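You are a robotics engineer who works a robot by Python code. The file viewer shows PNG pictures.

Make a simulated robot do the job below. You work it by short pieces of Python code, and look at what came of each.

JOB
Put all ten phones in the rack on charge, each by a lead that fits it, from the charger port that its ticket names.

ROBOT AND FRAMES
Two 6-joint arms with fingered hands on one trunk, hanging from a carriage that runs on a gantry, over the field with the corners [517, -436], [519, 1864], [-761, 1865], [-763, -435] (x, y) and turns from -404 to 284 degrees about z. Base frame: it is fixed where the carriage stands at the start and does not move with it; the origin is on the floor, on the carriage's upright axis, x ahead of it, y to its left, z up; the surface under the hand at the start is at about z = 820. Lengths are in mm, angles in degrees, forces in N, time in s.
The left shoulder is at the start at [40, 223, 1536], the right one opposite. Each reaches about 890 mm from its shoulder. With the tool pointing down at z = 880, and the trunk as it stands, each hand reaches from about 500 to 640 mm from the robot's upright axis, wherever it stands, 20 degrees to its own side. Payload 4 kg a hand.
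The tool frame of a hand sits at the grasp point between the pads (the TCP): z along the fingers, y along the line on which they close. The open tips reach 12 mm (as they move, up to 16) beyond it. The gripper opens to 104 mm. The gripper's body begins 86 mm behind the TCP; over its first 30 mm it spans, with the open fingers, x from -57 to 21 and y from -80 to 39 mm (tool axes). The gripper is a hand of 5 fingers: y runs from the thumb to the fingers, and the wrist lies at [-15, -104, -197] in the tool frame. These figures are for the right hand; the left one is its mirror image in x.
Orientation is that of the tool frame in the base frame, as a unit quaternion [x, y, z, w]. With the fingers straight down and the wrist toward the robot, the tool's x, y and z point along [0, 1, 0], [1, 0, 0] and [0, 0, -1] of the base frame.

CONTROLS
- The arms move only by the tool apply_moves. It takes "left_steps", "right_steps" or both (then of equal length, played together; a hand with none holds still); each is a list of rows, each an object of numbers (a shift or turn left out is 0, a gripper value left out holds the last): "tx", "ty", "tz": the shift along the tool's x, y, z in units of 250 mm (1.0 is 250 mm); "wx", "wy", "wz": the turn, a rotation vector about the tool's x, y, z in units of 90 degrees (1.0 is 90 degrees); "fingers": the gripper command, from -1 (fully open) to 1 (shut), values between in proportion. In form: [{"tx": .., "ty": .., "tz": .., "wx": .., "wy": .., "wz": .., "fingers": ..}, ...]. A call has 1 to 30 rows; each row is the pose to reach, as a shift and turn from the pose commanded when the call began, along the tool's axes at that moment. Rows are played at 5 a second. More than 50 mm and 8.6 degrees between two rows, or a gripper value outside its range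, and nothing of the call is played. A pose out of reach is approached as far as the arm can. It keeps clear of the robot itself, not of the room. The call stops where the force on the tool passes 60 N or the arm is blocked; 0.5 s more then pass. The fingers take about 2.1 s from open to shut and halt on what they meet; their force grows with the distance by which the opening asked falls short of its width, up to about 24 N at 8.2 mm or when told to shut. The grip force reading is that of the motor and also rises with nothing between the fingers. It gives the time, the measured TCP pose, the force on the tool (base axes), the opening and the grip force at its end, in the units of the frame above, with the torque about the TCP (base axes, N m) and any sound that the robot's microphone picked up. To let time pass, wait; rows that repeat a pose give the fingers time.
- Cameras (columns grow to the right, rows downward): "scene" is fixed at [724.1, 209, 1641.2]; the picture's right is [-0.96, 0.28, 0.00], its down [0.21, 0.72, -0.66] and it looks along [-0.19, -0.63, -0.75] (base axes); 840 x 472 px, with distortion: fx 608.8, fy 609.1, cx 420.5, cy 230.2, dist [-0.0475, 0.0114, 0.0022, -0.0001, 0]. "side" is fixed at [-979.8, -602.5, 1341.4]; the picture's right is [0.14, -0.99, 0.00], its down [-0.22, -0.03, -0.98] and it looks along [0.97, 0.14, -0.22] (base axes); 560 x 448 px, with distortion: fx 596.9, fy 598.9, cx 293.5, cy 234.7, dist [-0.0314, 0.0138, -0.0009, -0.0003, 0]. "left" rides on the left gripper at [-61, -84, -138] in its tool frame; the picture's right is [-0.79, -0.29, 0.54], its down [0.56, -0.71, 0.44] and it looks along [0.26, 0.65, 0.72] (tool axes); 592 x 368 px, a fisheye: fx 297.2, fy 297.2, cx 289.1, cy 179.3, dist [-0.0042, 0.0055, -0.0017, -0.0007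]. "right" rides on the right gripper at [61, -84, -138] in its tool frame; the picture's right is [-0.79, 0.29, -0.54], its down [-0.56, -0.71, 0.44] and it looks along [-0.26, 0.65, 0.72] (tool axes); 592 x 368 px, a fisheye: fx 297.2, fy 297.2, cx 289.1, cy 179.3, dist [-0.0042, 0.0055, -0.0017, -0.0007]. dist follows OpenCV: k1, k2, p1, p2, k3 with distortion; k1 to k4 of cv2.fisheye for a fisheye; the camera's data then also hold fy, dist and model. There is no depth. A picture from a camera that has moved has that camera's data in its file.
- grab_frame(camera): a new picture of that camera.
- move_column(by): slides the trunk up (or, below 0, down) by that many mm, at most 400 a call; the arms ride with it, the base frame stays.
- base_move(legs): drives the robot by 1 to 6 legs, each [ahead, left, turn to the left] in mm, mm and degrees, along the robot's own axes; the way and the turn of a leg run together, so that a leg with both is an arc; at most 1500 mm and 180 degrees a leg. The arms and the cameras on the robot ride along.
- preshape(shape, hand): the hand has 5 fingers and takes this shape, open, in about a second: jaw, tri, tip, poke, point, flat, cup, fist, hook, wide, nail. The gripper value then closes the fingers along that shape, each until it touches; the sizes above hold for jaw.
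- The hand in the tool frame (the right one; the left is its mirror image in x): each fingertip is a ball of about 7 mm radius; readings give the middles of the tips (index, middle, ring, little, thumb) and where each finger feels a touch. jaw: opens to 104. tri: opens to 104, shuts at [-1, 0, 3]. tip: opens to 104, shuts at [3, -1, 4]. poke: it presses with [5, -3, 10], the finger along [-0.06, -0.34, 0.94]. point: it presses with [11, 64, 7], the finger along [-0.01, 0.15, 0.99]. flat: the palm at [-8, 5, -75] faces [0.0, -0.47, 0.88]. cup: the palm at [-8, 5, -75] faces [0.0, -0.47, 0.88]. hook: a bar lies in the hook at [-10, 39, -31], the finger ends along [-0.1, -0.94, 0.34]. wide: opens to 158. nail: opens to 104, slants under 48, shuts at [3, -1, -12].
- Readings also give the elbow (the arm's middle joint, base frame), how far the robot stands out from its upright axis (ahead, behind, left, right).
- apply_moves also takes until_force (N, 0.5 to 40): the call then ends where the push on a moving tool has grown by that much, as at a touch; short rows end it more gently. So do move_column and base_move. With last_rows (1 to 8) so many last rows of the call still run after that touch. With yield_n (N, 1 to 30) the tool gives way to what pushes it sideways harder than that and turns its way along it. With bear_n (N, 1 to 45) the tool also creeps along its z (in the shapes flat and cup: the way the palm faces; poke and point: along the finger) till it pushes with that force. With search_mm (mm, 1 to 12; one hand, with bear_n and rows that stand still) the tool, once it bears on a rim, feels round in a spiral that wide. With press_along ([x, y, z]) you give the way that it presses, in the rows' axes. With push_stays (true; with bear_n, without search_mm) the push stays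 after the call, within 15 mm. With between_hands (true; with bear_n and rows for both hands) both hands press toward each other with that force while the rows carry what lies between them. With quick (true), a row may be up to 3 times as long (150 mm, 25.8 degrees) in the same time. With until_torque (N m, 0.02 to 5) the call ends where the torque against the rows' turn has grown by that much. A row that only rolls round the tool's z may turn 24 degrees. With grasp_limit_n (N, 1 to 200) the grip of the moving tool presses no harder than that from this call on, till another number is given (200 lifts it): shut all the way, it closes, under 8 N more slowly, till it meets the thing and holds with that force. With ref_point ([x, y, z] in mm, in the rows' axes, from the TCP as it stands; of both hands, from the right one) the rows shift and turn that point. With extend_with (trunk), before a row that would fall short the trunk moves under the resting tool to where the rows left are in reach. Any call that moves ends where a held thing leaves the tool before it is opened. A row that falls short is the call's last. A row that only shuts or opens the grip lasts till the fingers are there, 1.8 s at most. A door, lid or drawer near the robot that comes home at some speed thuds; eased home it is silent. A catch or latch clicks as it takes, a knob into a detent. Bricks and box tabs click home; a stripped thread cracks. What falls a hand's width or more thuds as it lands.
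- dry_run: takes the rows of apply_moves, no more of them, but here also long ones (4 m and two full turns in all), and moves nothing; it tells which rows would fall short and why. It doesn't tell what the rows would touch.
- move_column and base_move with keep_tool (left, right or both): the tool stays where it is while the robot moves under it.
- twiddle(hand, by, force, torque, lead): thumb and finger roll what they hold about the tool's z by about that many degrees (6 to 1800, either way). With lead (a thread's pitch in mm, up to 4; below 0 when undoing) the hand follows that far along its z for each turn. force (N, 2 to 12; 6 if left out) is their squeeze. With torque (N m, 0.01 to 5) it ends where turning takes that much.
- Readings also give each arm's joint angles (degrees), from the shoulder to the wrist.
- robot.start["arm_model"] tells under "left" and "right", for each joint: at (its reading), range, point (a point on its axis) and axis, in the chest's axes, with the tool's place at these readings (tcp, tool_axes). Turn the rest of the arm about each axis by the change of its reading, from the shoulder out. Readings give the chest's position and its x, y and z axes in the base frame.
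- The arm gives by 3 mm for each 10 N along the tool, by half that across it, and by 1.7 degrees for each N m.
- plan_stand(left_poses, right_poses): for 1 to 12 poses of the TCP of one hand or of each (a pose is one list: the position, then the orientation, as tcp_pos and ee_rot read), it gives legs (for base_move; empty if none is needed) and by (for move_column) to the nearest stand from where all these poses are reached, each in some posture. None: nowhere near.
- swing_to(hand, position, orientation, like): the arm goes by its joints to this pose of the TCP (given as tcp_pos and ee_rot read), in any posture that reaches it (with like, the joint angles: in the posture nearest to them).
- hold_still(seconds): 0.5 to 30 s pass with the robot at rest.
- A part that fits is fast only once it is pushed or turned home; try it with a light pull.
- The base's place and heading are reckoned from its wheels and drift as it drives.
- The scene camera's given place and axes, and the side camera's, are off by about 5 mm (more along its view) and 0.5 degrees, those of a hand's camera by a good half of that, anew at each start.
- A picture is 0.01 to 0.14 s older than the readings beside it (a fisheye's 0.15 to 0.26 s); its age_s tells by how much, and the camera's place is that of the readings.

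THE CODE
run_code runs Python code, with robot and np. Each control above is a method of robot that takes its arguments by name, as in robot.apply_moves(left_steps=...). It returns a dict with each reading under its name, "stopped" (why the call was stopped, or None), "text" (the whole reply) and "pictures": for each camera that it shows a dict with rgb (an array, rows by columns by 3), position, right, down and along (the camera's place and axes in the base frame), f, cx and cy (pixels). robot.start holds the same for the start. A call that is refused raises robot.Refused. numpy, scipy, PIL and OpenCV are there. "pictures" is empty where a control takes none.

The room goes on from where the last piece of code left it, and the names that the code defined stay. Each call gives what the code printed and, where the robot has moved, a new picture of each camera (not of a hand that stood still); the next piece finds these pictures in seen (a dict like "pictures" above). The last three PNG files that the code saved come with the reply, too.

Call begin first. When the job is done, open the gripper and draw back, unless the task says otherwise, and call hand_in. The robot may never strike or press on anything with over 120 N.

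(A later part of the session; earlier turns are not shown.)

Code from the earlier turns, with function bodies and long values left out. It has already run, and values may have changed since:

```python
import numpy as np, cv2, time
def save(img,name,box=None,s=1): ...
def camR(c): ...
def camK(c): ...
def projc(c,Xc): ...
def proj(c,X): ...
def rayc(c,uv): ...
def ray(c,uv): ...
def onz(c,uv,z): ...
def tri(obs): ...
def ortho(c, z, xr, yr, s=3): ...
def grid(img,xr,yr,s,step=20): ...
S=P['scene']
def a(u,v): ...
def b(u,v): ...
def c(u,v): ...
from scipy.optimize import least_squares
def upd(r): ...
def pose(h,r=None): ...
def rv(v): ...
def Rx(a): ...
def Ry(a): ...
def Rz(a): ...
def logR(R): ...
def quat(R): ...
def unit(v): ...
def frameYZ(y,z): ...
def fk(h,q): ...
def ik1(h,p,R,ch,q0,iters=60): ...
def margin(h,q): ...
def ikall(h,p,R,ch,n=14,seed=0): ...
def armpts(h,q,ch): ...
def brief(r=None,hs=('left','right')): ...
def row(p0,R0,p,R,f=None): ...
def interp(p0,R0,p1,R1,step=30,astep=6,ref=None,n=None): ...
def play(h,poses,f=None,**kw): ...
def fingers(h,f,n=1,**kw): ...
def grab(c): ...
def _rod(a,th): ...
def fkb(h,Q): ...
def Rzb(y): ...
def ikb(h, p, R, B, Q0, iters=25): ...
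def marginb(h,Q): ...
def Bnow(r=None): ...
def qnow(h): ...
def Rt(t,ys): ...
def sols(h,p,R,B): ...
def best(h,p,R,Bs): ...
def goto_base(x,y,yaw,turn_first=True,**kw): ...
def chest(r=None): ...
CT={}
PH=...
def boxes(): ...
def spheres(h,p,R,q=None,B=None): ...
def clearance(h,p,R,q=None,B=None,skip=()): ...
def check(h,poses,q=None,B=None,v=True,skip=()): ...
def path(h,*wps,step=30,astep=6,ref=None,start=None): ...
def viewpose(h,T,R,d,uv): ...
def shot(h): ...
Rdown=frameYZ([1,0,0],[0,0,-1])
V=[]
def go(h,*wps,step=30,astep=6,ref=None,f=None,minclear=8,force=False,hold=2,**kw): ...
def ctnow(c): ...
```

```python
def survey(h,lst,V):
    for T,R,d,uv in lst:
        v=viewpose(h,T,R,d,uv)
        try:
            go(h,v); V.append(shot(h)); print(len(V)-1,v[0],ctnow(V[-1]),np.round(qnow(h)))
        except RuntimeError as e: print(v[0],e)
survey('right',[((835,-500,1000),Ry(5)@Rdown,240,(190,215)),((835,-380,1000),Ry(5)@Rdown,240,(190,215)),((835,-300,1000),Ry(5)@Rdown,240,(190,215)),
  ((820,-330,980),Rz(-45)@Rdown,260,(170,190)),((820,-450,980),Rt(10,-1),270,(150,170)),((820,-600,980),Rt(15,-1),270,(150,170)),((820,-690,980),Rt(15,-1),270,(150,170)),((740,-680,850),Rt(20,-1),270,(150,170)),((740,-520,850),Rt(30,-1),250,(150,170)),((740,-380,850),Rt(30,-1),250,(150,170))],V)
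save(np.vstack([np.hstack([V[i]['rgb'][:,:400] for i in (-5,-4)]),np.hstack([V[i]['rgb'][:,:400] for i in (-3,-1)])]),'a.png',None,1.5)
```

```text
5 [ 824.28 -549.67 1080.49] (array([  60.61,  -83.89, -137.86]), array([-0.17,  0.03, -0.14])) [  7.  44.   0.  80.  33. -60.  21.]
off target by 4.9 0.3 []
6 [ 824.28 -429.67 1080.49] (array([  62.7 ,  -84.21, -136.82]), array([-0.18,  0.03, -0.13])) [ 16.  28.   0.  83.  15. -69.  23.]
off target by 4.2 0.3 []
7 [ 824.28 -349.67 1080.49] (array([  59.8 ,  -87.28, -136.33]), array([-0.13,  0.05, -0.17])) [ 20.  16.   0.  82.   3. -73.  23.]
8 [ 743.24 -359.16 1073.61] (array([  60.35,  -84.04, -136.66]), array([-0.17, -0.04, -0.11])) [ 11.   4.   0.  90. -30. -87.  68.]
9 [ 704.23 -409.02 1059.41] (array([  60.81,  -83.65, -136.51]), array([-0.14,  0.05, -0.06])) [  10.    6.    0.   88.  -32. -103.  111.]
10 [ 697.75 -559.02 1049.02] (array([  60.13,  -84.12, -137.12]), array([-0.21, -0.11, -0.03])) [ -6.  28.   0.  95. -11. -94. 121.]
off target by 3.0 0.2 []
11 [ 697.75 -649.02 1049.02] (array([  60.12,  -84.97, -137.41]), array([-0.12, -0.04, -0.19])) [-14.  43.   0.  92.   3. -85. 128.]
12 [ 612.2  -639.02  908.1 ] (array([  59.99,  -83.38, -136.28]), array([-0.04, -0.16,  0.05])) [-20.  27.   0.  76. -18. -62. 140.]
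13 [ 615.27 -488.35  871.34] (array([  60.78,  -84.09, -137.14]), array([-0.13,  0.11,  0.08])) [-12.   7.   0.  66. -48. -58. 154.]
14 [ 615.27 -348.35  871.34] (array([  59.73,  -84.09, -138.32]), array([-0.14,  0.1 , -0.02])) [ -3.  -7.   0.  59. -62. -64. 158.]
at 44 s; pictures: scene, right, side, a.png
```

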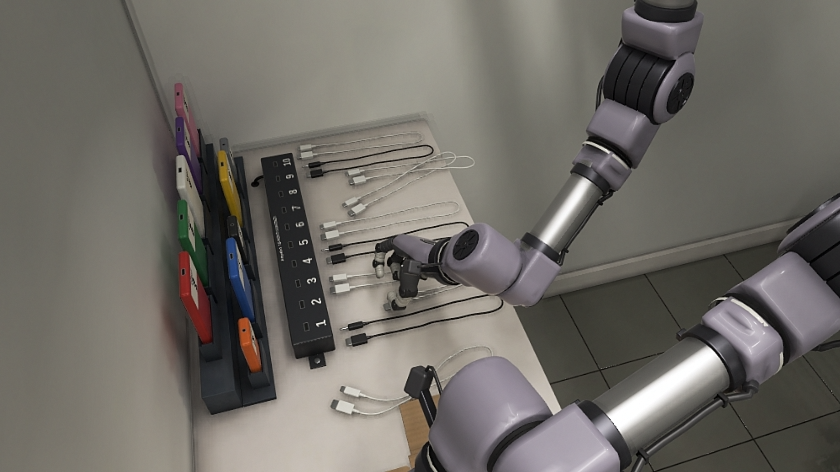

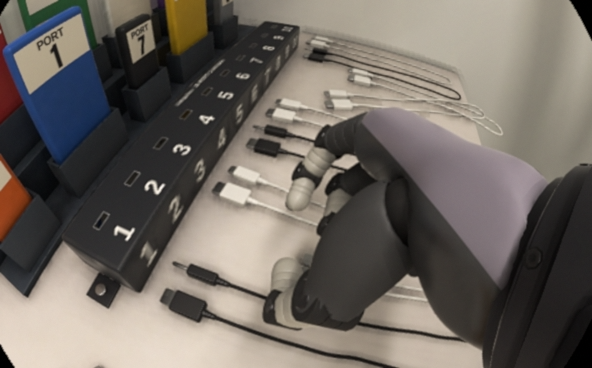

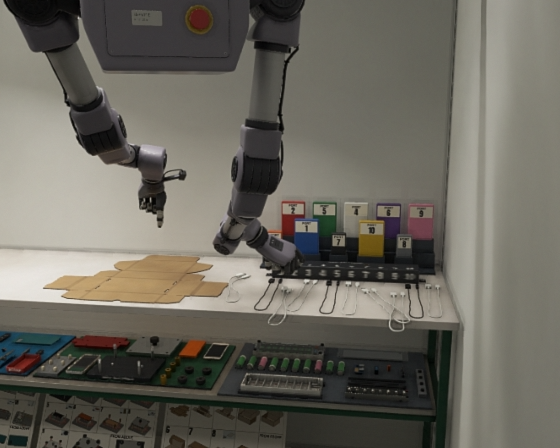

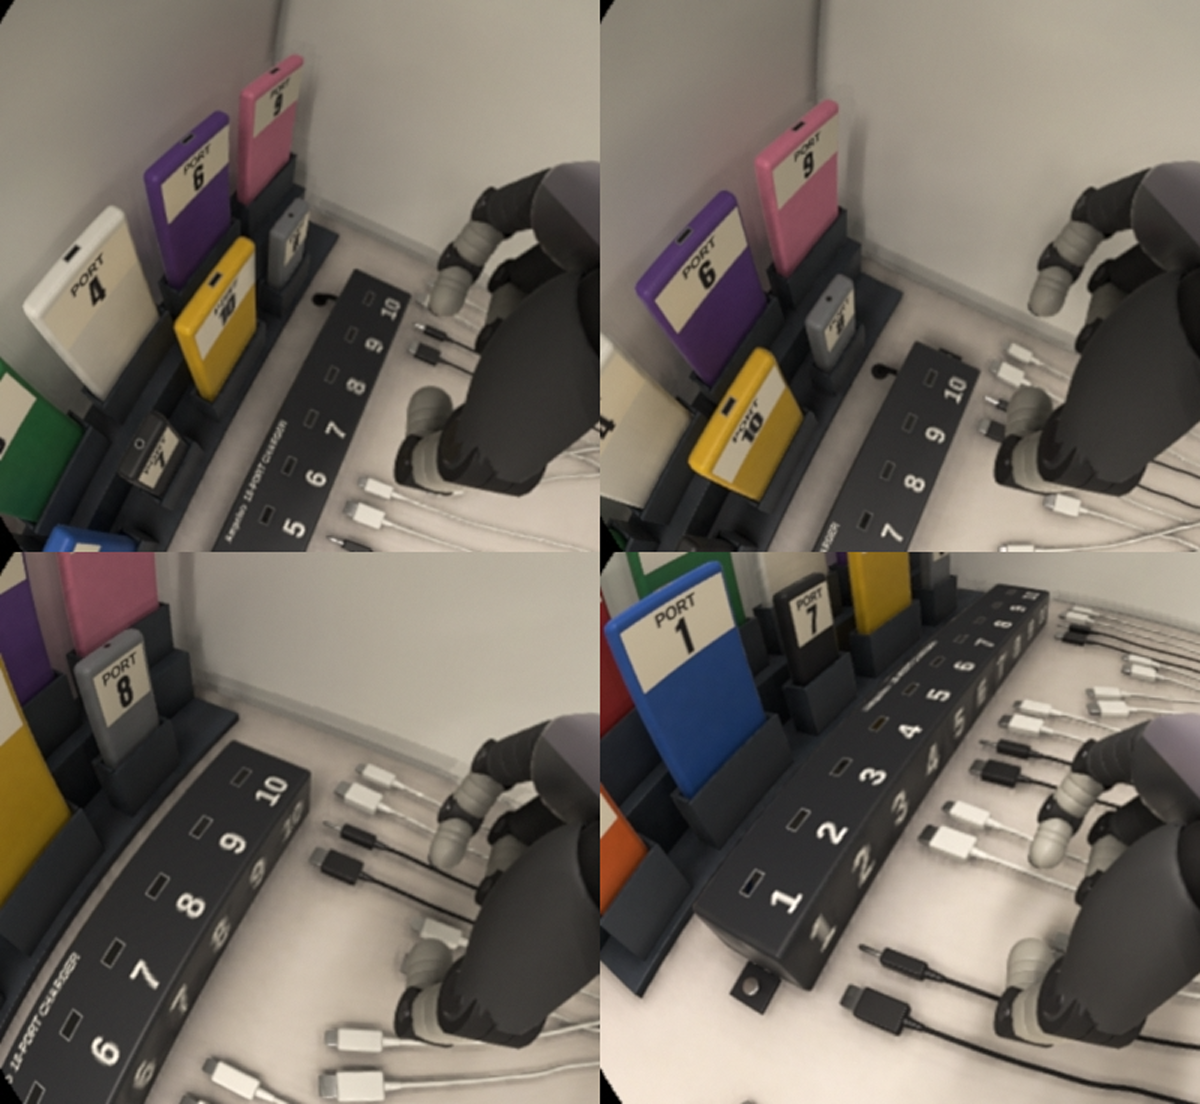

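```python
lib6 = r'''
def rect(c,C,e1,e2,hw,hh,s=4,col=False):
    # patch: columns along e1, rows along e2
    a=np.arange(-int(hw*s),int(hw*s)+1)/s; b=np.arange(-int(hh*s),int(hh*s)+1)/s
    A,B_=np.meshgrid(a,b); P_=np.array(C,float)+A.reshape(-1,1)*np.array(e1,float)+B_.reshape(-1,1)*np.array(e2,float)
    uv=proj(c,P_).reshape(A.shape+(2,)).astype(np.float32)
    im=c['rgb'] if col else cv2.cvtColor(c['rgb'],cv2.COLOR_RGB2GRAY)
    return cv2.remap(im,uv[...,0],uv[...,1],cv2.INTER_CUBIC)
def ncc(big,tpl,s=4):
    m=cv2.matchTemplate(big.astype(np.float32),tpl.astype(np.float32),cv2.TM_CCOEFF_NORMED); j,i=np.unravel_index(m.argmax(),m.shape)
    if not(0<i<m.shape[1]-1 and 0<j<m.shape[0]-1): return 0,0,0
    dx=0.5*(m[j,i-1]-m[j,i+1])/(m[j,i-1]-2*m[j,i]+m[j,i+1]); dy=0.5*(m[j-1,i]-m[j+1,i])/(m[j-1,i]-2*m[j,i]+m[j+1,i])
    return (i+dx-(m.shape[1]-1)/2)/s,(j+dy-(m.shape[0]-1)/2)/s,float(m[j,i])
def handmask(h,uv):
    u,v=uv
    if h=='left': u=578-u
    return (u>262 and v>245) or (u>280 and v>135) or (u>315 and v>100)
def visible(c,X,n=None,mincos=0.25):
    uv=proj(c,X); H,W=c['rgb'].shape[:2]
    d=np.array(X)-c['position']
    if d@c['along']<20 or not(10<uv[0]<W-10 and 10<uv[1]<H-10): return False
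    if c.get('hand') and (handmask(c['hand'],uv) or np.hypot(uv[0]-296,uv[1]-184)>305): return False
    if n is not None and -(d@n)/np.linalg.norm(d)<mincos: return False
    return True
def corr(c,dl):
    # camera corrected by dl = (shift in camera axes, rotation vector in camera axes)
    o=dict(c); R=camR(c); o['position']=c['position']+R@dl[:3]; R=R@rv(dl[3:6]); o['right'],o['down'],o['along']=R.T; return o
def shot(h,wait=True):
    if wait: upd(robot.hold_still(seconds=0.5))
    r=robot.grab_frame(camera=h); c=dict(r['pictures'][h])
    if h in ('left','right'): c['hand']=h; c['tp'],c['tR']=pose(h)
    return c
EY=np.array([0,-1.,0]); EX=np.array([-1.,0,0]); EZ=np.array([0,0,-1.])
'''
open('lib6.py','w').write(lib6); exec(lib6)
ims=[rect(V[i],(740,-515,855),EY,EX,235,35,3,True) for i in (0,1,2,3,4,10,12,13,14)]
save(np.vstack(ims),'a.png',None,0.8)
```

```text
at 44 s; pictures: a.png
```

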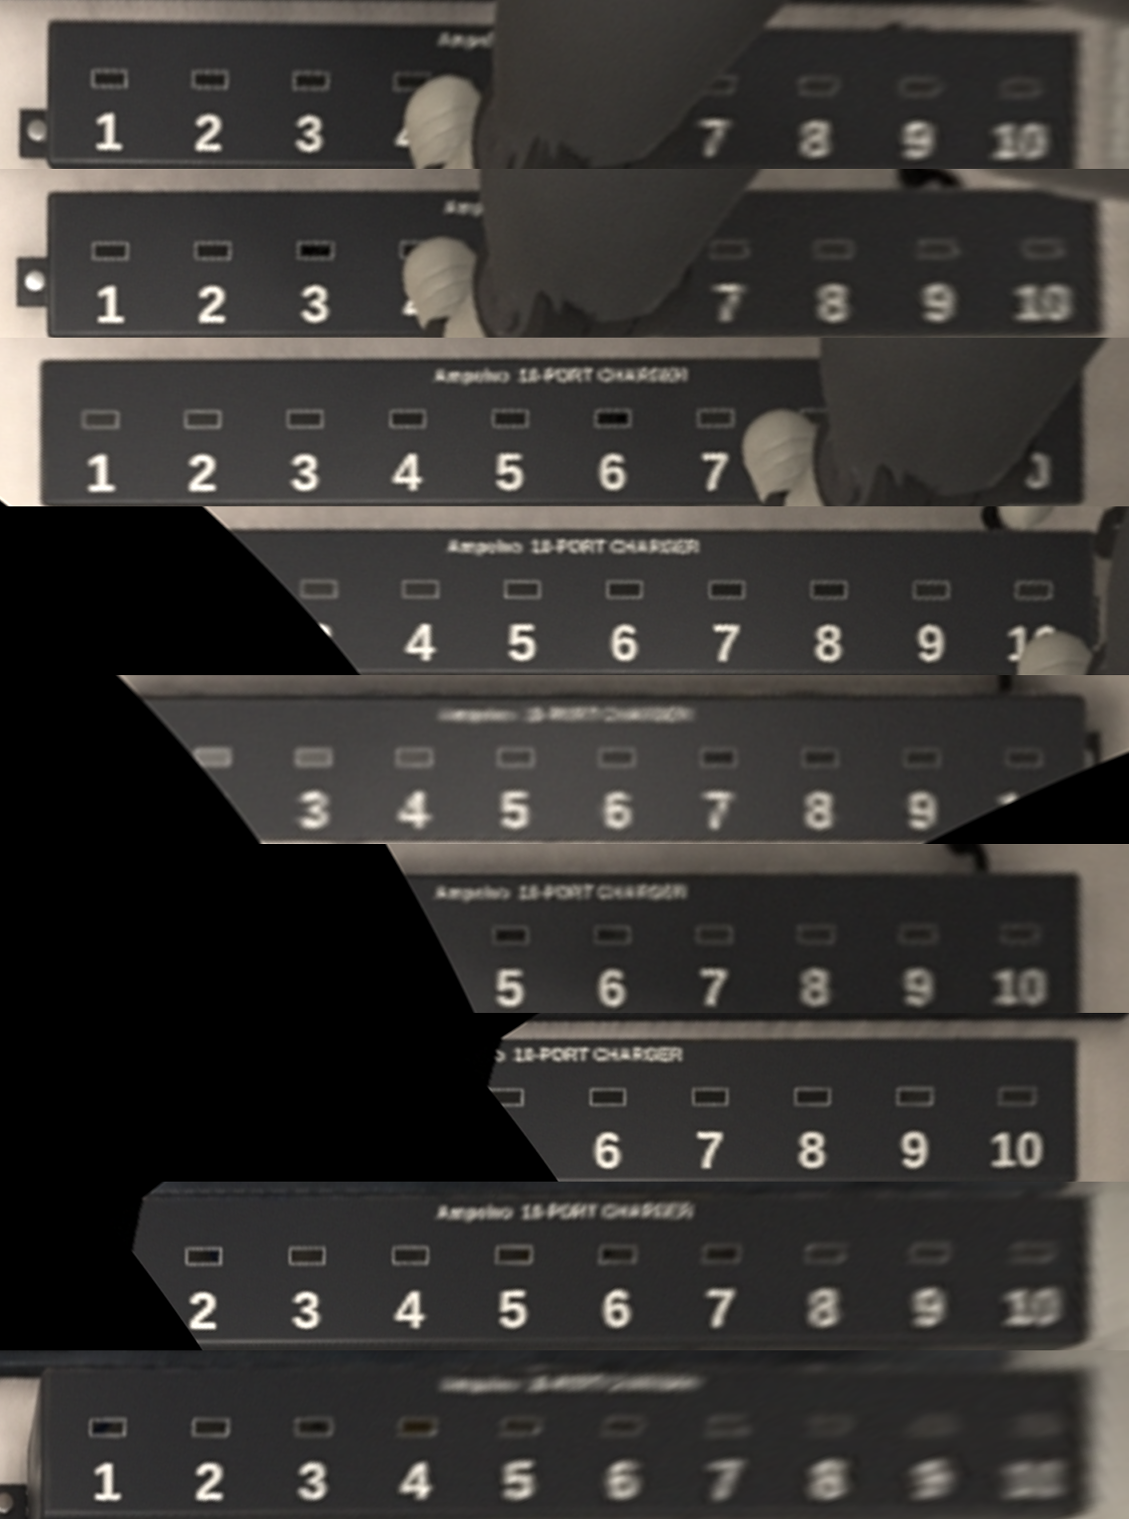

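```python
def shot(h,wait=0.8):
    if wait: upd(robot.hold_still(seconds=wait))
    r=robot.grab_frame(camera=h); c=dict(r['pictures'][h])
    if h in ('left','right'): c['hand']=h; c['tp'],c['tR']=pose(h)
    return c
V=[]
survey('right',[((740,-380,850),Rt(30,-1),250,(150,170)),((740,-520,850),Rt(30,-1),250,(150,170)),((740,-680,850),Rt(20,-1),270,(150,170)),((820,-690,980),Rt(15,-1),270,(150,170)),((820,-600,980),Rt(15,-1),270,(150,170)),((820,-450,980),Rt(10,-1),270,(150,170)),((820,-330,980),Rz(-45)@Rdown,260,(170,190)),
((835,-300,1000),Ry(5)@Rdown,240,(190,215)),((835,-400,1000),Ry(5)@Rdown,240,(190,215)),((835,-500,1000),Ry(5)@Rdown,240,(190,215)),((835,-590,1000),Ry(8)@Rdown,240,(190,215)),
((730,-480,930),Ry(15)@Rdown,260,(170,200)),((730,-600,850),Rz(-10)@Ry(15)@Rdown,260,(170,200)),((730,-480,850),Ry(15)@Rdown,260,(170,200)),((730,-340,850),Ry(15)@Rdown,260,(170,200)),((730,-340,850),Rdown,230,(170,200)),((740,-350,850),Rz(45)@Rdown,250,(220,180)),((740,-350,850),Rt(20,1),230,(240,200))],V)
ims=[rect(V[i],(740,-515,855),EY,EX,235,35,3,True) for i in (0,1,2,4,9,12,13,14,len(V)-1)]
save(np.vstack(ims),'a.png',None,0.7)
```

```text
0 [ 615.27 -348.35  871.34] (array([  59.27,  -83.03, -137.03]), array([-0.27,  0.03, -0.02])) [ -3.  -7.   0.  58. -62. -64. 158.]
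1 [ 615.27 -488.35  871.34] (array([  60.94,  -84.1 , -139.28]), array([-0.19, -0.02, -0.02])) [-12.   7.   0.  66. -48. -58. 155.]
off target by 3.1 0.2 []
2 [ 612.2  -639.02  908.1 ] (array([  60.12,  -83.6 , -137.67]), array([-0.17, -0.01, -0.02])) [-20.  27.   0.  76. -18. -62. 139.]
3 [ 697.75 -649.02 1049.02] (array([  59.7 ,  -82.52, -139.04]), array([-0.05, -0.11,  0.18])) [-16.  44.   0.  94.   4. -85. 129.]
off target by 4.2 0.3 []
4 [ 697.75 -559.02 1049.02] (array([  59.52,  -84.44, -135.36]), array([-0.2 , -0.05,  0.07])) [ -6.  29.   0.  96. -10. -94. 121.]
off target by 6.6 0.5 []
5 [ 704.23 -409.02 1059.41] (array([  59.41,  -82.36, -136.1 ]), array([-0.16, -0.24, -0.09])) [   9.    6.    0.   86.  -33. -102.  112.]
6 [ 743.24 -359.16 1073.61] (array([  60.84,  -84.68, -138.65]), array([-0.21,  0.06, -0.06])) [ 12.   4.   0.  90. -30. -88.  67.]
7 [ 824.28 -349.67 1080.49] (array([  59.38,  -84.21, -135.78]), array([-0.09, -0.03, -0.07])) [ 20.  16.   0.  82.   4. -73.  23.]
8 [ 824.28 -449.67 1080.49] (array([  61.76,  -85.72, -137.12]), array([-0.21, -0.19, -0.07])) [ 14.  30.   0.  84.  18. -68.  23.]
9 [ 824.28 -549.67 1080.49] (array([  60.99,  -84.49, -136.93]), array([-0.1 , -0.08, -0.07])) [  6.  44.   0.  81.  33. -60.  22.]
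10 [ 828.51 -639.67 1080.94] (array([  61.5 ,  -85.63, -137.28]), array([ 0.04, -0.18, -0.04])) [ 11.  51.   0.  66.  46. -58.   8.]
off target by 3.7 0.2 []
11 [ 728.65 -550.21 1030.73] (array([  60.8 ,  -86.1 , -136.99]), array([-0.08, -0.09, -0.17])) [ -7.  47.   0.  90.  37. -63.  28.]
off target by 3.6 0.3 []
12 [ 716.48 -668.91  950.73] (array([  60.75,  -84.68, -136.08]), array([-0.17, -0.09, -0.08])) [ -3.  46.   0.  62.  44. -46.  17.]
off target by 4.2 0.3 []
13 [ 728.65 -550.21  950.73] (array([  60.11,  -83.82, -136.29]), array([-0.09, -0.05,  0.09])) [ -1.  36.   0.  74.  30. -55.  18.]
14 [ 728.65 -410.21  950.73] (array([  61.13,  -84.44, -137.26]), array([-0.17, -0.13,  0.07])) [  6.  19.   0.  78.  11. -64.  23.]
15 [ 715.58 -409.21  919.91] (array([  61.58,  -84.44, -137.76]), array([-0.17, -0.17,  0.04])) [ -3.  16.   0.  78.  -3. -42.  31.]
16 [ 732.24 -420.03  919.05] (array([  59.57,  -86.4 , -136.54]), array([-0.05, -0.05,  0.16])) [  3.  28.   0.  73.  53. -46. -41.]
17 [ 744.68 -388.95  907.88] (array([  62.07,  -83.53, -136.43]), array([ 0.15, -0.07, -0.05])) [  10.   27.    0.   63.   68.  -55. -102.]
at 87 s; pictures: scene, right, side, a.png
```

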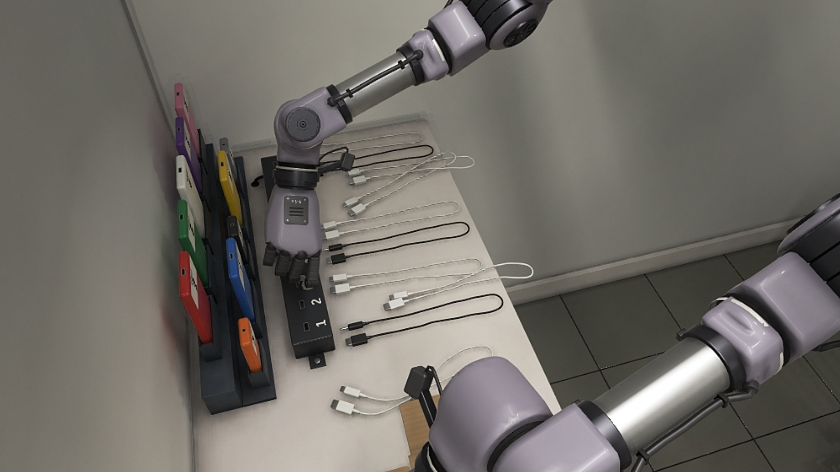

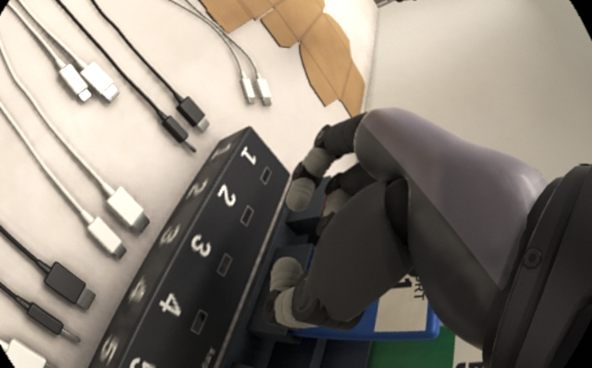

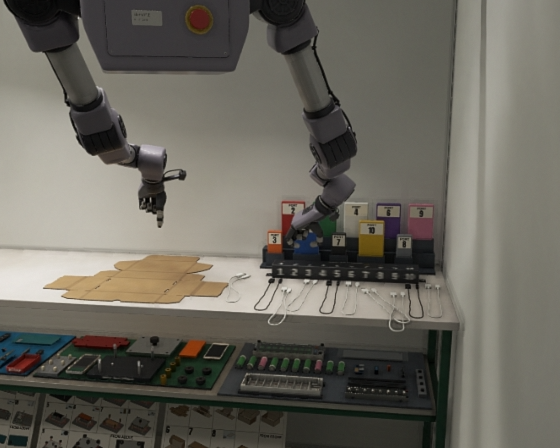

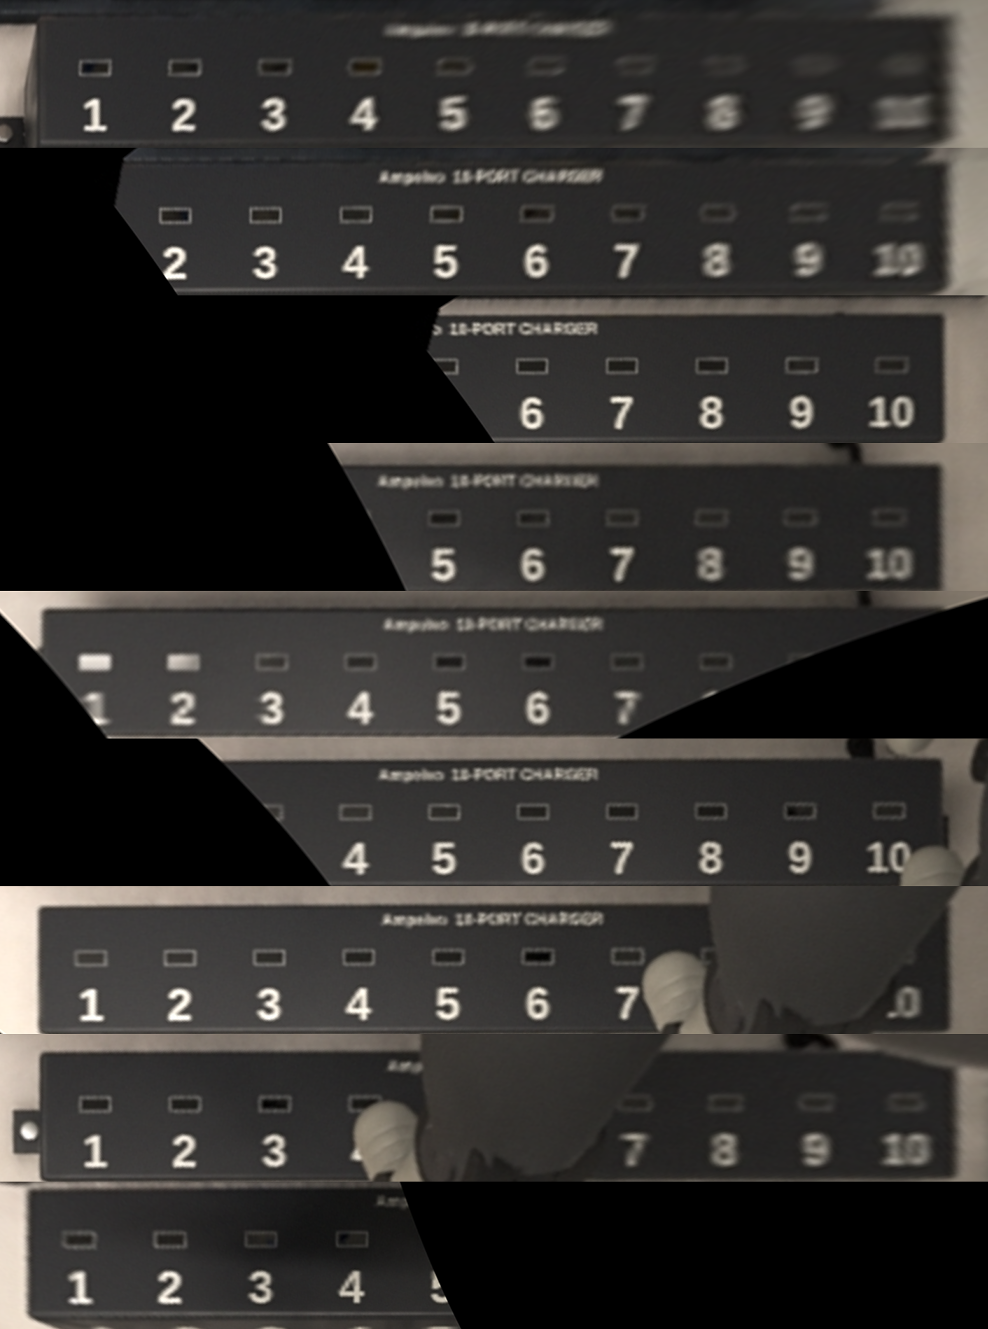

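```python
UP=np.array([0,0,1.]); FR=np.array([-1.,0,0])
F={}
for i in range(10):
    y=-704.3-0 if False else -325.5-42.1*i
    F['d%d'%(i+1)]=dict(X=np.array([719.3,y,855]),e1=EY,e2=EX,n=UP,hw=13,hh=11)
    F['p%d'%(i+1)]=dict(X=np.array([742.2,y,855]),e1=EY,e2=EX,n=UP,hw=10,hh=6)
for k,(x,y,z,w) in PH.items():
    F['s_'+k]=dict(X=np.array([x-4.,y,z]),e1=EY,e2=EX,n=UP,hw=9,hh=4)
    F['t_'+k]=dict(X=np.array([x-10.,y,z-24]),e1=EY,e2=EZ,n=FR,hw=17,hh=15)
def quality(c,f):
    d=f['X']-c['position']; L=np.linalg.norm(d); return (-(d@f['n'])/L)/L
def occluded(c,X,skip=None):
    o=c['position']; d=X-o
    for k,(x,y,z,w) in PH.items():
        if k==skip: continue
        for xx in (x-11,x+3):
            t=(xx-o[0])/d[0] if abs(d[0])>1e-6 else -1
            if 0<t<0.97:
                P_=o+t*d
                if abs(P_[1]-y)<w+8 and P_[2]<z+10: return True
    return False
names=list(PH)
rows=[]
for k in names:
    f=F['s_'+k]; vs=sorted([c for c in V if visible(c,f['X'],UP)],key=lambda c:-quality(c,f))[:4]
    ims=[rect(c,f['X'],EY,EX,28,13,4,True) for c in vs]; ims+= [np.zeros_like(ims[0])]*(4-len(ims))
    f=F['t_'+k]; vs=sorted([c for c in V if visible(c,f['X'],FR) and not occluded(c,f['X'],k)],key=lambda c:-quality(c,f))[:3]
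    im2=[cv2.resize(rect(c,f['X'],EY,EZ,26,26,2,True),(105,105)) for c in vs]; im2+=[np.zeros((105,105,3),np.uint8)]*(3-len(im2))
    rows.append(np.hstack(ims+im2))
save(np.vstack(rows),'a.png')
```

```text
at 87 s; pictures: a.png
```

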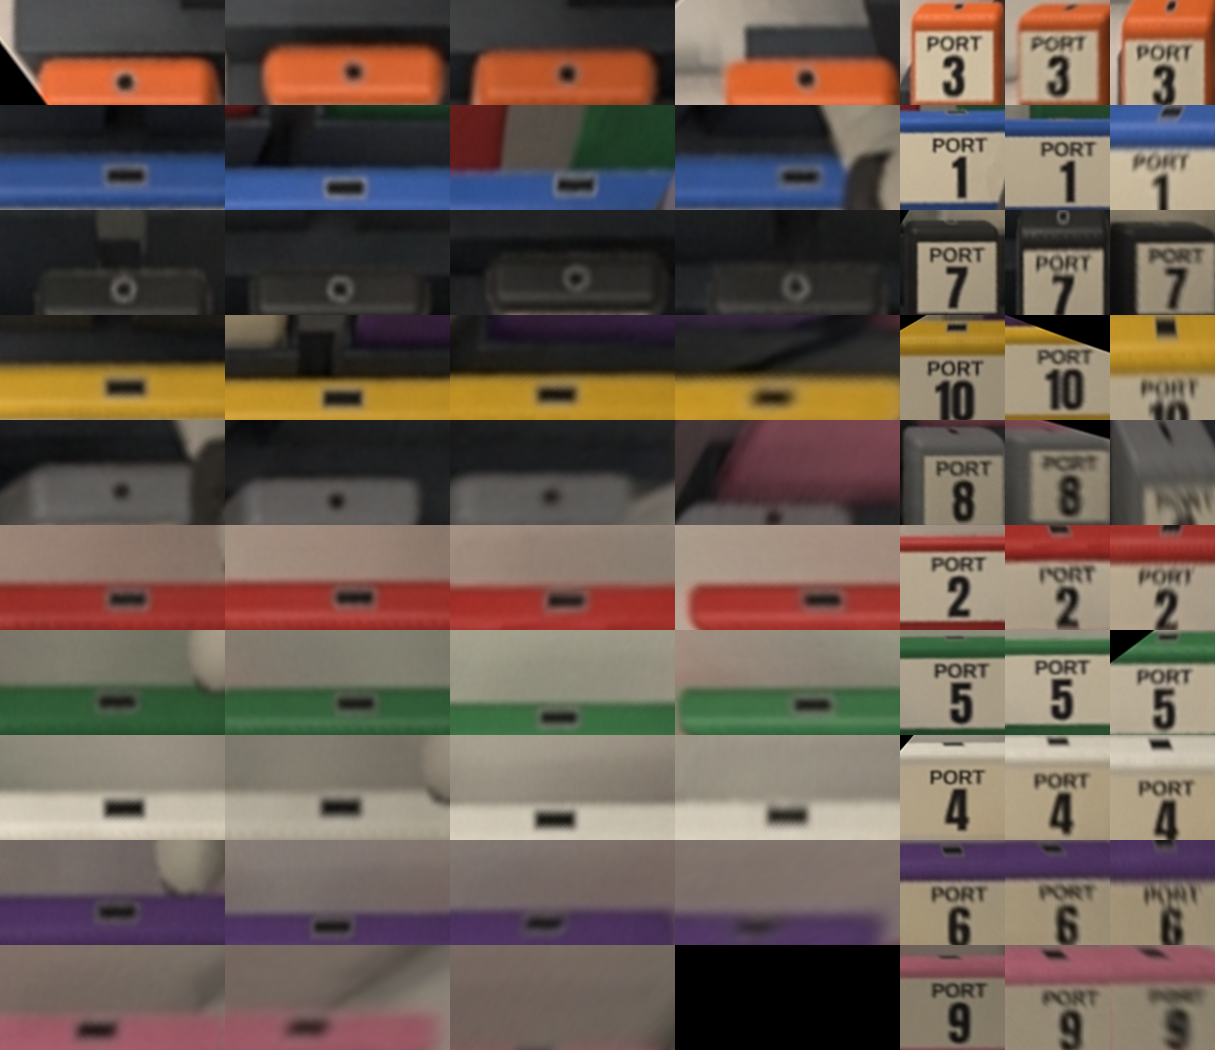

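```python
lib7 = r'''
def synth(kind,hw,hh,s=4,bg=0.6):
    ss=4; a=(np.arange(-int(hw*s)*ss-ss//2,int(hw*s)*ss+ss//2)+.5)/(s*ss); b=(np.arange(-int(hh*s)*ss-ss//2,int(hh*s)*ss+ss//2)+.5)/(s*ss)
    A,B_=np.meshgrid(a,b); im=np.full(A.shape,bg,np.float32)
    if kind=='A': im[(abs(A)<7.6)&(abs(B_)<3.7)]=0.6; im[(abs(A)<6.7)&(abs(B_)<2.8)]=0.1
    if kind=='C': im[(abs(A)<5.4)&(abs(B_)<2.4)]=0.55; im[(abs(A)<4.7)&(abs(B_)<1.7)]=0.1
    if kind=='O': im[np.hypot(A,B_)<2.8]=0.55; im[np.hypot(A,B_)<2.0]=0.1
    im=cv2.resize(im,None,fx=1/ss,fy=1/ss,interpolation=cv2.INTER_AREA)
    return cv2.GaussianBlur(im,(0,0),0.55*s)
def matchf(c,f,rng):
    big=rect(c,f['X'],f['e1'],f['e2'],f['hw']+rng,f['hh']+rng,4)
    du,dv,sc=ncc(big,f['tpl'],4)
    return proj(c,f['X']+du*f['e1']+dv*f['e2']),sc
def observe(c,rng=6,thr=0.75,keys=None,minq=1/700):
    out=[]
    for k,f in F.items():
        if keys is not None and k not in keys: continue
        if not visible(c,f['X'],f['n']) or quality(c,f)<minq or occluded(c,f['X'],k[2:]): continue
        uv,sc=matchf(c,f,rng)
        if sc>thr: out.append((k,uv,sc))
    return out
'''
open('lib7.py','w').write(lib7); exec(lib7)
BG={'orange':.55,'blue':.4,'black':.25,'yellow':.7,'grey':.4,'red':.35,'green':.35,'white':.8,'purple':.28,'pink':.5}
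for k,(x,y,z,w) in PH.items():
    f=F['s_'+k]; f['X']=np.array([x-10.5,y-1.5,z-3]); small=w<30
    f['hw'],f['hh']=(6,3.5) if small else (8,3.25); f['tpl']=synth('O' if small else 'C',f['hw'],f['hh'],4,BG[k])
    F['t_'+k]['X']=np.array([x-16.,y-3,z-27])
for i in range(10):
    f=F['p%d'%(i+1)]; f['tpl']=synth('A',10,6,4,0.22); f['X'][1]=-326.5-42.1*i; F['d%d'%(i+1)]['X'][1]=-326.5-42.1*i
def mktpl(VV):
    for k,f in F.items():
        if k[0] in 'dt':
            vs=[c for c in VV if all(visible(c,f['X']+a_*f['hw']*f['e1']+b_*f['hh']*f['e2'],f['n']) for a_ in (-1,1) for b_ in (-1,1)) and not occluded(c,f['X'],k[2:])]
            c=max(vs,key=lambda c:quality(c,f)); f['tpl']=rect(c,f['X'],f['e1'],f['e2'],f['hw'],f['hh'],4)
def ba(V,OB,dl0,sp=0.8,sr=0.12):
    keys=sorted({k for o in OB for k,_,_ in o}); ki={k:i for i,k in enumerate(keys)}; n=len(V)
    x0=np.concatenate([dl0,np.zeros(6*n),np.concatenate([F[k]['X'] for k in keys])])
    def res(x,split=False):
        X=x[6+6*n:].reshape(-1,3); o=[]
        for i,(c,ob) in enumerate(zip(V,OB)):
            if not ob: continue
            cc=corr(corr(c,x[6+6*i:12+6*i]),x[:6])
            o.append(((proj(cc,X[[ki[k] for k,_,_ in ob]])-np.array([u for _,u,_ in ob]))/0.25).ravel())
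        if split: return o
        return np.concatenate(o+[(x[6:6+6*n].reshape(-1,6)/np.array([sp]*3+[sr]*3)).ravel(),x[:6]/np.array([4,4,4,.5,.5,.5]),(x-x0)[6+6*n:]/50])
    s=least_squares(res,x0,loss='soft_l1',f_scale=1.5,max_nfev=25); x=s.x
    for k in keys: F[k]['X']=x[6+6*n:].reshape(-1,3)[ki[k]].copy()
    print('dl',x[:6],'rms px',[round(float(np.sqrt(np.mean(r**2))*0.25),2) for r in res(x,True)])
    return x[:6],x[6:6+6*n].reshape(-1,6)
DL={'right':np.zeros(6),'left':np.zeros(6)}; per=np.zeros((len(V),6))
for it,rng in enumerate((9,5,3)):
    VV=[corr(corr(c,per[i]),DL['right']) for i,c in enumerate(V)]; mktpl(VV)
    OB=[observe(c,rng,0.78) for c in VV]; print([len(o) for o in OB])
    DL['right'],per=ba(V,OB,DL['right'])
print(per)
for k in F:
    if k[0] in 'ps': print(k,F[k]['X'],sum(k==kk for o in OB for kk,_,_ in o))
```

```text
[11, 17, 12, 14, 15, 19, 11, 9, 15, 20, 20, 18, 17, 16, 10, 10, 11, 5]
dl [-0.96 -0.91 -1.28  0.03  0.03  0.26] rms px [0.07, 0.05, 0.04, 0.04, 0.06, 0.06, 0.04, 0.05, 0.04, 0.05, 0.05, 0.05, 0.05, 0.03, 0.03, 0.05, 0.08, 0.05]
[11, 16, 12, 13, 16, 19, 11, 8, 15, 19, 20, 18, 16, 16, 10, 10, 10, 6]
dl [-0.46 -1.4  -2.42  0.04  0.01  0.23] rms px [0.07, 0.05, 0.04, 0.04, 0.06, 0.06, 0.04, 0.05, 0.05, 0.05, 0.05, 0.05, 0.05, 0.03, 0.03, 0.05, 0.08, 0.05]
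[11, 16, 12, 13, 16, 20, 11, 8, 15, 19, 20, 18, 16, 16, 10, 10, 10, 6]
dl [-0.45 -1.41 -2.45  0.04  0.01  0.23] rms px [0.07, 0.05, 0.04, 0.04, 0.06, 0.07, 0.04, 0.05, 0.04, 0.05, 0.04, 0.05, 0.05, 0.03, 0.03, 0.05, 0.09, 0.05]
[[-0.01  0.21 -0.53  0.01 -0.01  0.03]
 [-0.23 -0.35  0.93  0.02  0.07  0.05]
 [-0.03  0.45 -0.36 -0.01 -0.03 -0.01]
 [-0.36  0.4  -0.19 -0.08 -0.06  0.07]
 [ 0.21 -0.28 -0.07 -0.04  0.07 -0.01]
 [-0.31 -0.23 -0.93 -0.01 -0.04 -0.04]
 [ 0.67  0.57  1.15 -0.04  0.07  0.01]
 [-0.04 -0.7  -0.2   0.03  0.03 -0.08]
 [ 0.6   0.47  0.11 -0.01  0.06 -0.06]
 [ 0.33 -0.15 -1.52 -0.02 -0.02 -0.03]
 [-0.37 -0.11  0.31  0.07 -0.02  0.03]
 [ 0.27  0.1   0.63 -0.    0.03 -0.04]
 [ 0.92 -0.32 -1.3   0.01  0.01 -0.01]
 [-0.12  0.    0.05  0.01 -0.02  0.05]
 [-0.59  0.    0.61  0.01 -0.   -0.  ]
 [ 0.03  1.09  0.72 -0.04  0.    0.02]
 [-0.49 -0.9   0.35  0.06 -0.05  0.08]
 [-0.31 -0.2  -0.35  0.04 -0.05 -0.03]]
p1 [ 740.79 -323.27  861.5 ] 10
p2 [ 740.73 -365.19  861.53] 11
p3 [ 740.64 -407.09  861.65] 12
p4 [ 740.59 -449.01  861.83] 9
p5 [ 740.49 -490.91  862.03] 9
p6 [ 740.44 -532.76  862.15] 9
p7 [ 740.37 -574.61  862.24] 6
p8 [ 740.3  -616.39  862.43] 5
p9 [ 740.23 -658.17  862.69] 4
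p10 [ 740.13 -699.9   862.84] 2
s_orange [ 820.64 -287.44  939.32] 9
s_blue [ 820.33 -387.33  979.58] 8
s_black [ 820.13 -487.07  940.04] 4
s_yellow [ 820.07 -586.77  979.78] 5
s_grey [ 820.04 -686.46  939.92] 4
s_red [ 875.39 -337.45 1024.35] 4
s_green [ 875.07 -437.26 1024.67] 5
s_white [ 874.86 -536.92 1024.85] 6
s_purple [ 874.86 -636.74 1024.61] 3
s_pink [ 874.54 -736.11 1024.92] 2
at 87 s; pictures: none, as the robot has not moved
```

```python
def ba2(V,OB,dl0,per0,sp=0.6,sr=0.06):
    keys=sorted({k for o in OB for k,_,_ in o}); ki={k:i for i,k in enumerate(keys)}; n=len(V)
    x0=np.concatenate([dl0,per0.ravel(),np.concatenate([F[k]['X'] for k in keys])])
    groups=[['p%d'%i for i in range(1,11)],['s_orange','s_black','s_grey'],['s_blue','s_yellow'],['s_red','s_green','s_white','s_purple','s_pink']]
    def res(x,split=False):
        X=x[6+6*n:].reshape(-1,3); o=[]
        for i,(c,ob) in enumerate(zip(V,OB)):
            cc=corr(corr(c,x[6+6*i:12+6*i]),x[:6])
            o.append(((proj(cc,X[[ki[k] for k,_,_ in ob]])-np.array([u for _,u,_ in ob]))/0.08).ravel())
        if split: return o
        g=[(lambda z:(z-z.mean())/0.1)(X[[ki[k] for k in gr],2]) for gr in groups]
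        return np.concatenate(o+g+[(x[6:6+6*n].reshape(-1,6)/np.array([sp]*3+[sr]*3)).ravel(),x[:6]/np.array([4,4,4,.5,.5,.5]),(x-x0)[6+6*n:]/50])
    s=least_squares(res,x0,method='lm',max_nfev=6000); x=s.x
    for k in keys: F[k]['X']=x[6+6*n:].reshape(-1,3)[ki[k]].copy()
    print('dl',x[:6],'rms px',[round(float(np.sqrt(np.mean(r**2))*0.08),2) for r in res(x,True)])
    return x[:6],x[6:6+6*n].reshape(-1,6)
DL['right'],per=ba2(V,OB,DL['right'],per)
print(per.std(0))
for k in F:
    if k[0] in 'ps': print(k,F[k]['X'])
VV=[corr(corr(c,per[i]),DL['right']) for i,c in enumerate(V)]
# tool frame from camera poses versus TCP readings
ct=np.array([c['tR'].T@(c['position']-c['tp']) for c in V]); print(ct.mean(0),ct.std(0))
ct=np.array([c['tR'].T@(cc['position']-c['tp']) for c,cc in zip(V,VV)]); print(ct.mean(0),ct.std(0))
cr=np.array([logR(CT['right'][1].T@c['tR'].T@camR(c)) for c in V]); print(cr.mean(0),cr.std(0))
save(np.vstack([grid(ortho(VV[14],826,(560,720),(-420,-160),4),(560,720),(-420,-160),4),grid(ortho(VV[12],826,(560,720),(-680,-420),4),(560,720),(-680,-420),4)]),'a.png')
```

```text
dl [-0.43 -1.31 -2.22  0.02 -0.02  0.28] rms px [0.06, 0.05, 0.05, 0.03, 0.05, 0.08, 0.03, 0.03, 0.04, 0.05, 0.05, 0.05, 0.05, 0.04, 0.03, 0.05, 0.08, 0.05]
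[0.46 0.57 0.72 0.05 0.04 0.06]
p1 [ 740.84 -323.12  861.54]
p2 [ 740.77 -365.02  861.51]
p3 [ 740.68 -406.9   861.55]
p4 [ 740.63 -448.82  861.61]
p5 [ 740.53 -490.71  861.67]
p6 [ 740.48 -532.58  861.69]
p7 [ 740.42 -574.45  861.64]
p8 [ 740.35 -616.28  861.67]
p9 [ 740.3  -658.16  861.71]
p10 [ 740.22 -700.02  861.72]
s_orange [ 820.7  -287.39  939.29]
s_blue [ 820.4  -387.3   979.37]
s_black [ 820.3  -486.99  939.46]
s_yellow [ 820.11 -586.76  979.36]
s_grey [ 820.04 -686.5   939.32]
s_red [ 875.42 -337.47 1024.28]
s_green [ 875.16 -437.3  1024.38]
s_white [ 874.98 -537.   1024.39]
s_purple [ 874.78 -636.77 1024.3 ]
s_pink [ 874.54 -736.33 1024.33]
[  60.52  -84.34 -137.09] [0.88 1.1  1.05]
[  62.17  -84.98 -139.02] [0.82 0.91 0.83]
[0.12 0.08 0.01] [0.1  0.08 0.09]
at 87 s; pictures: a.png
```

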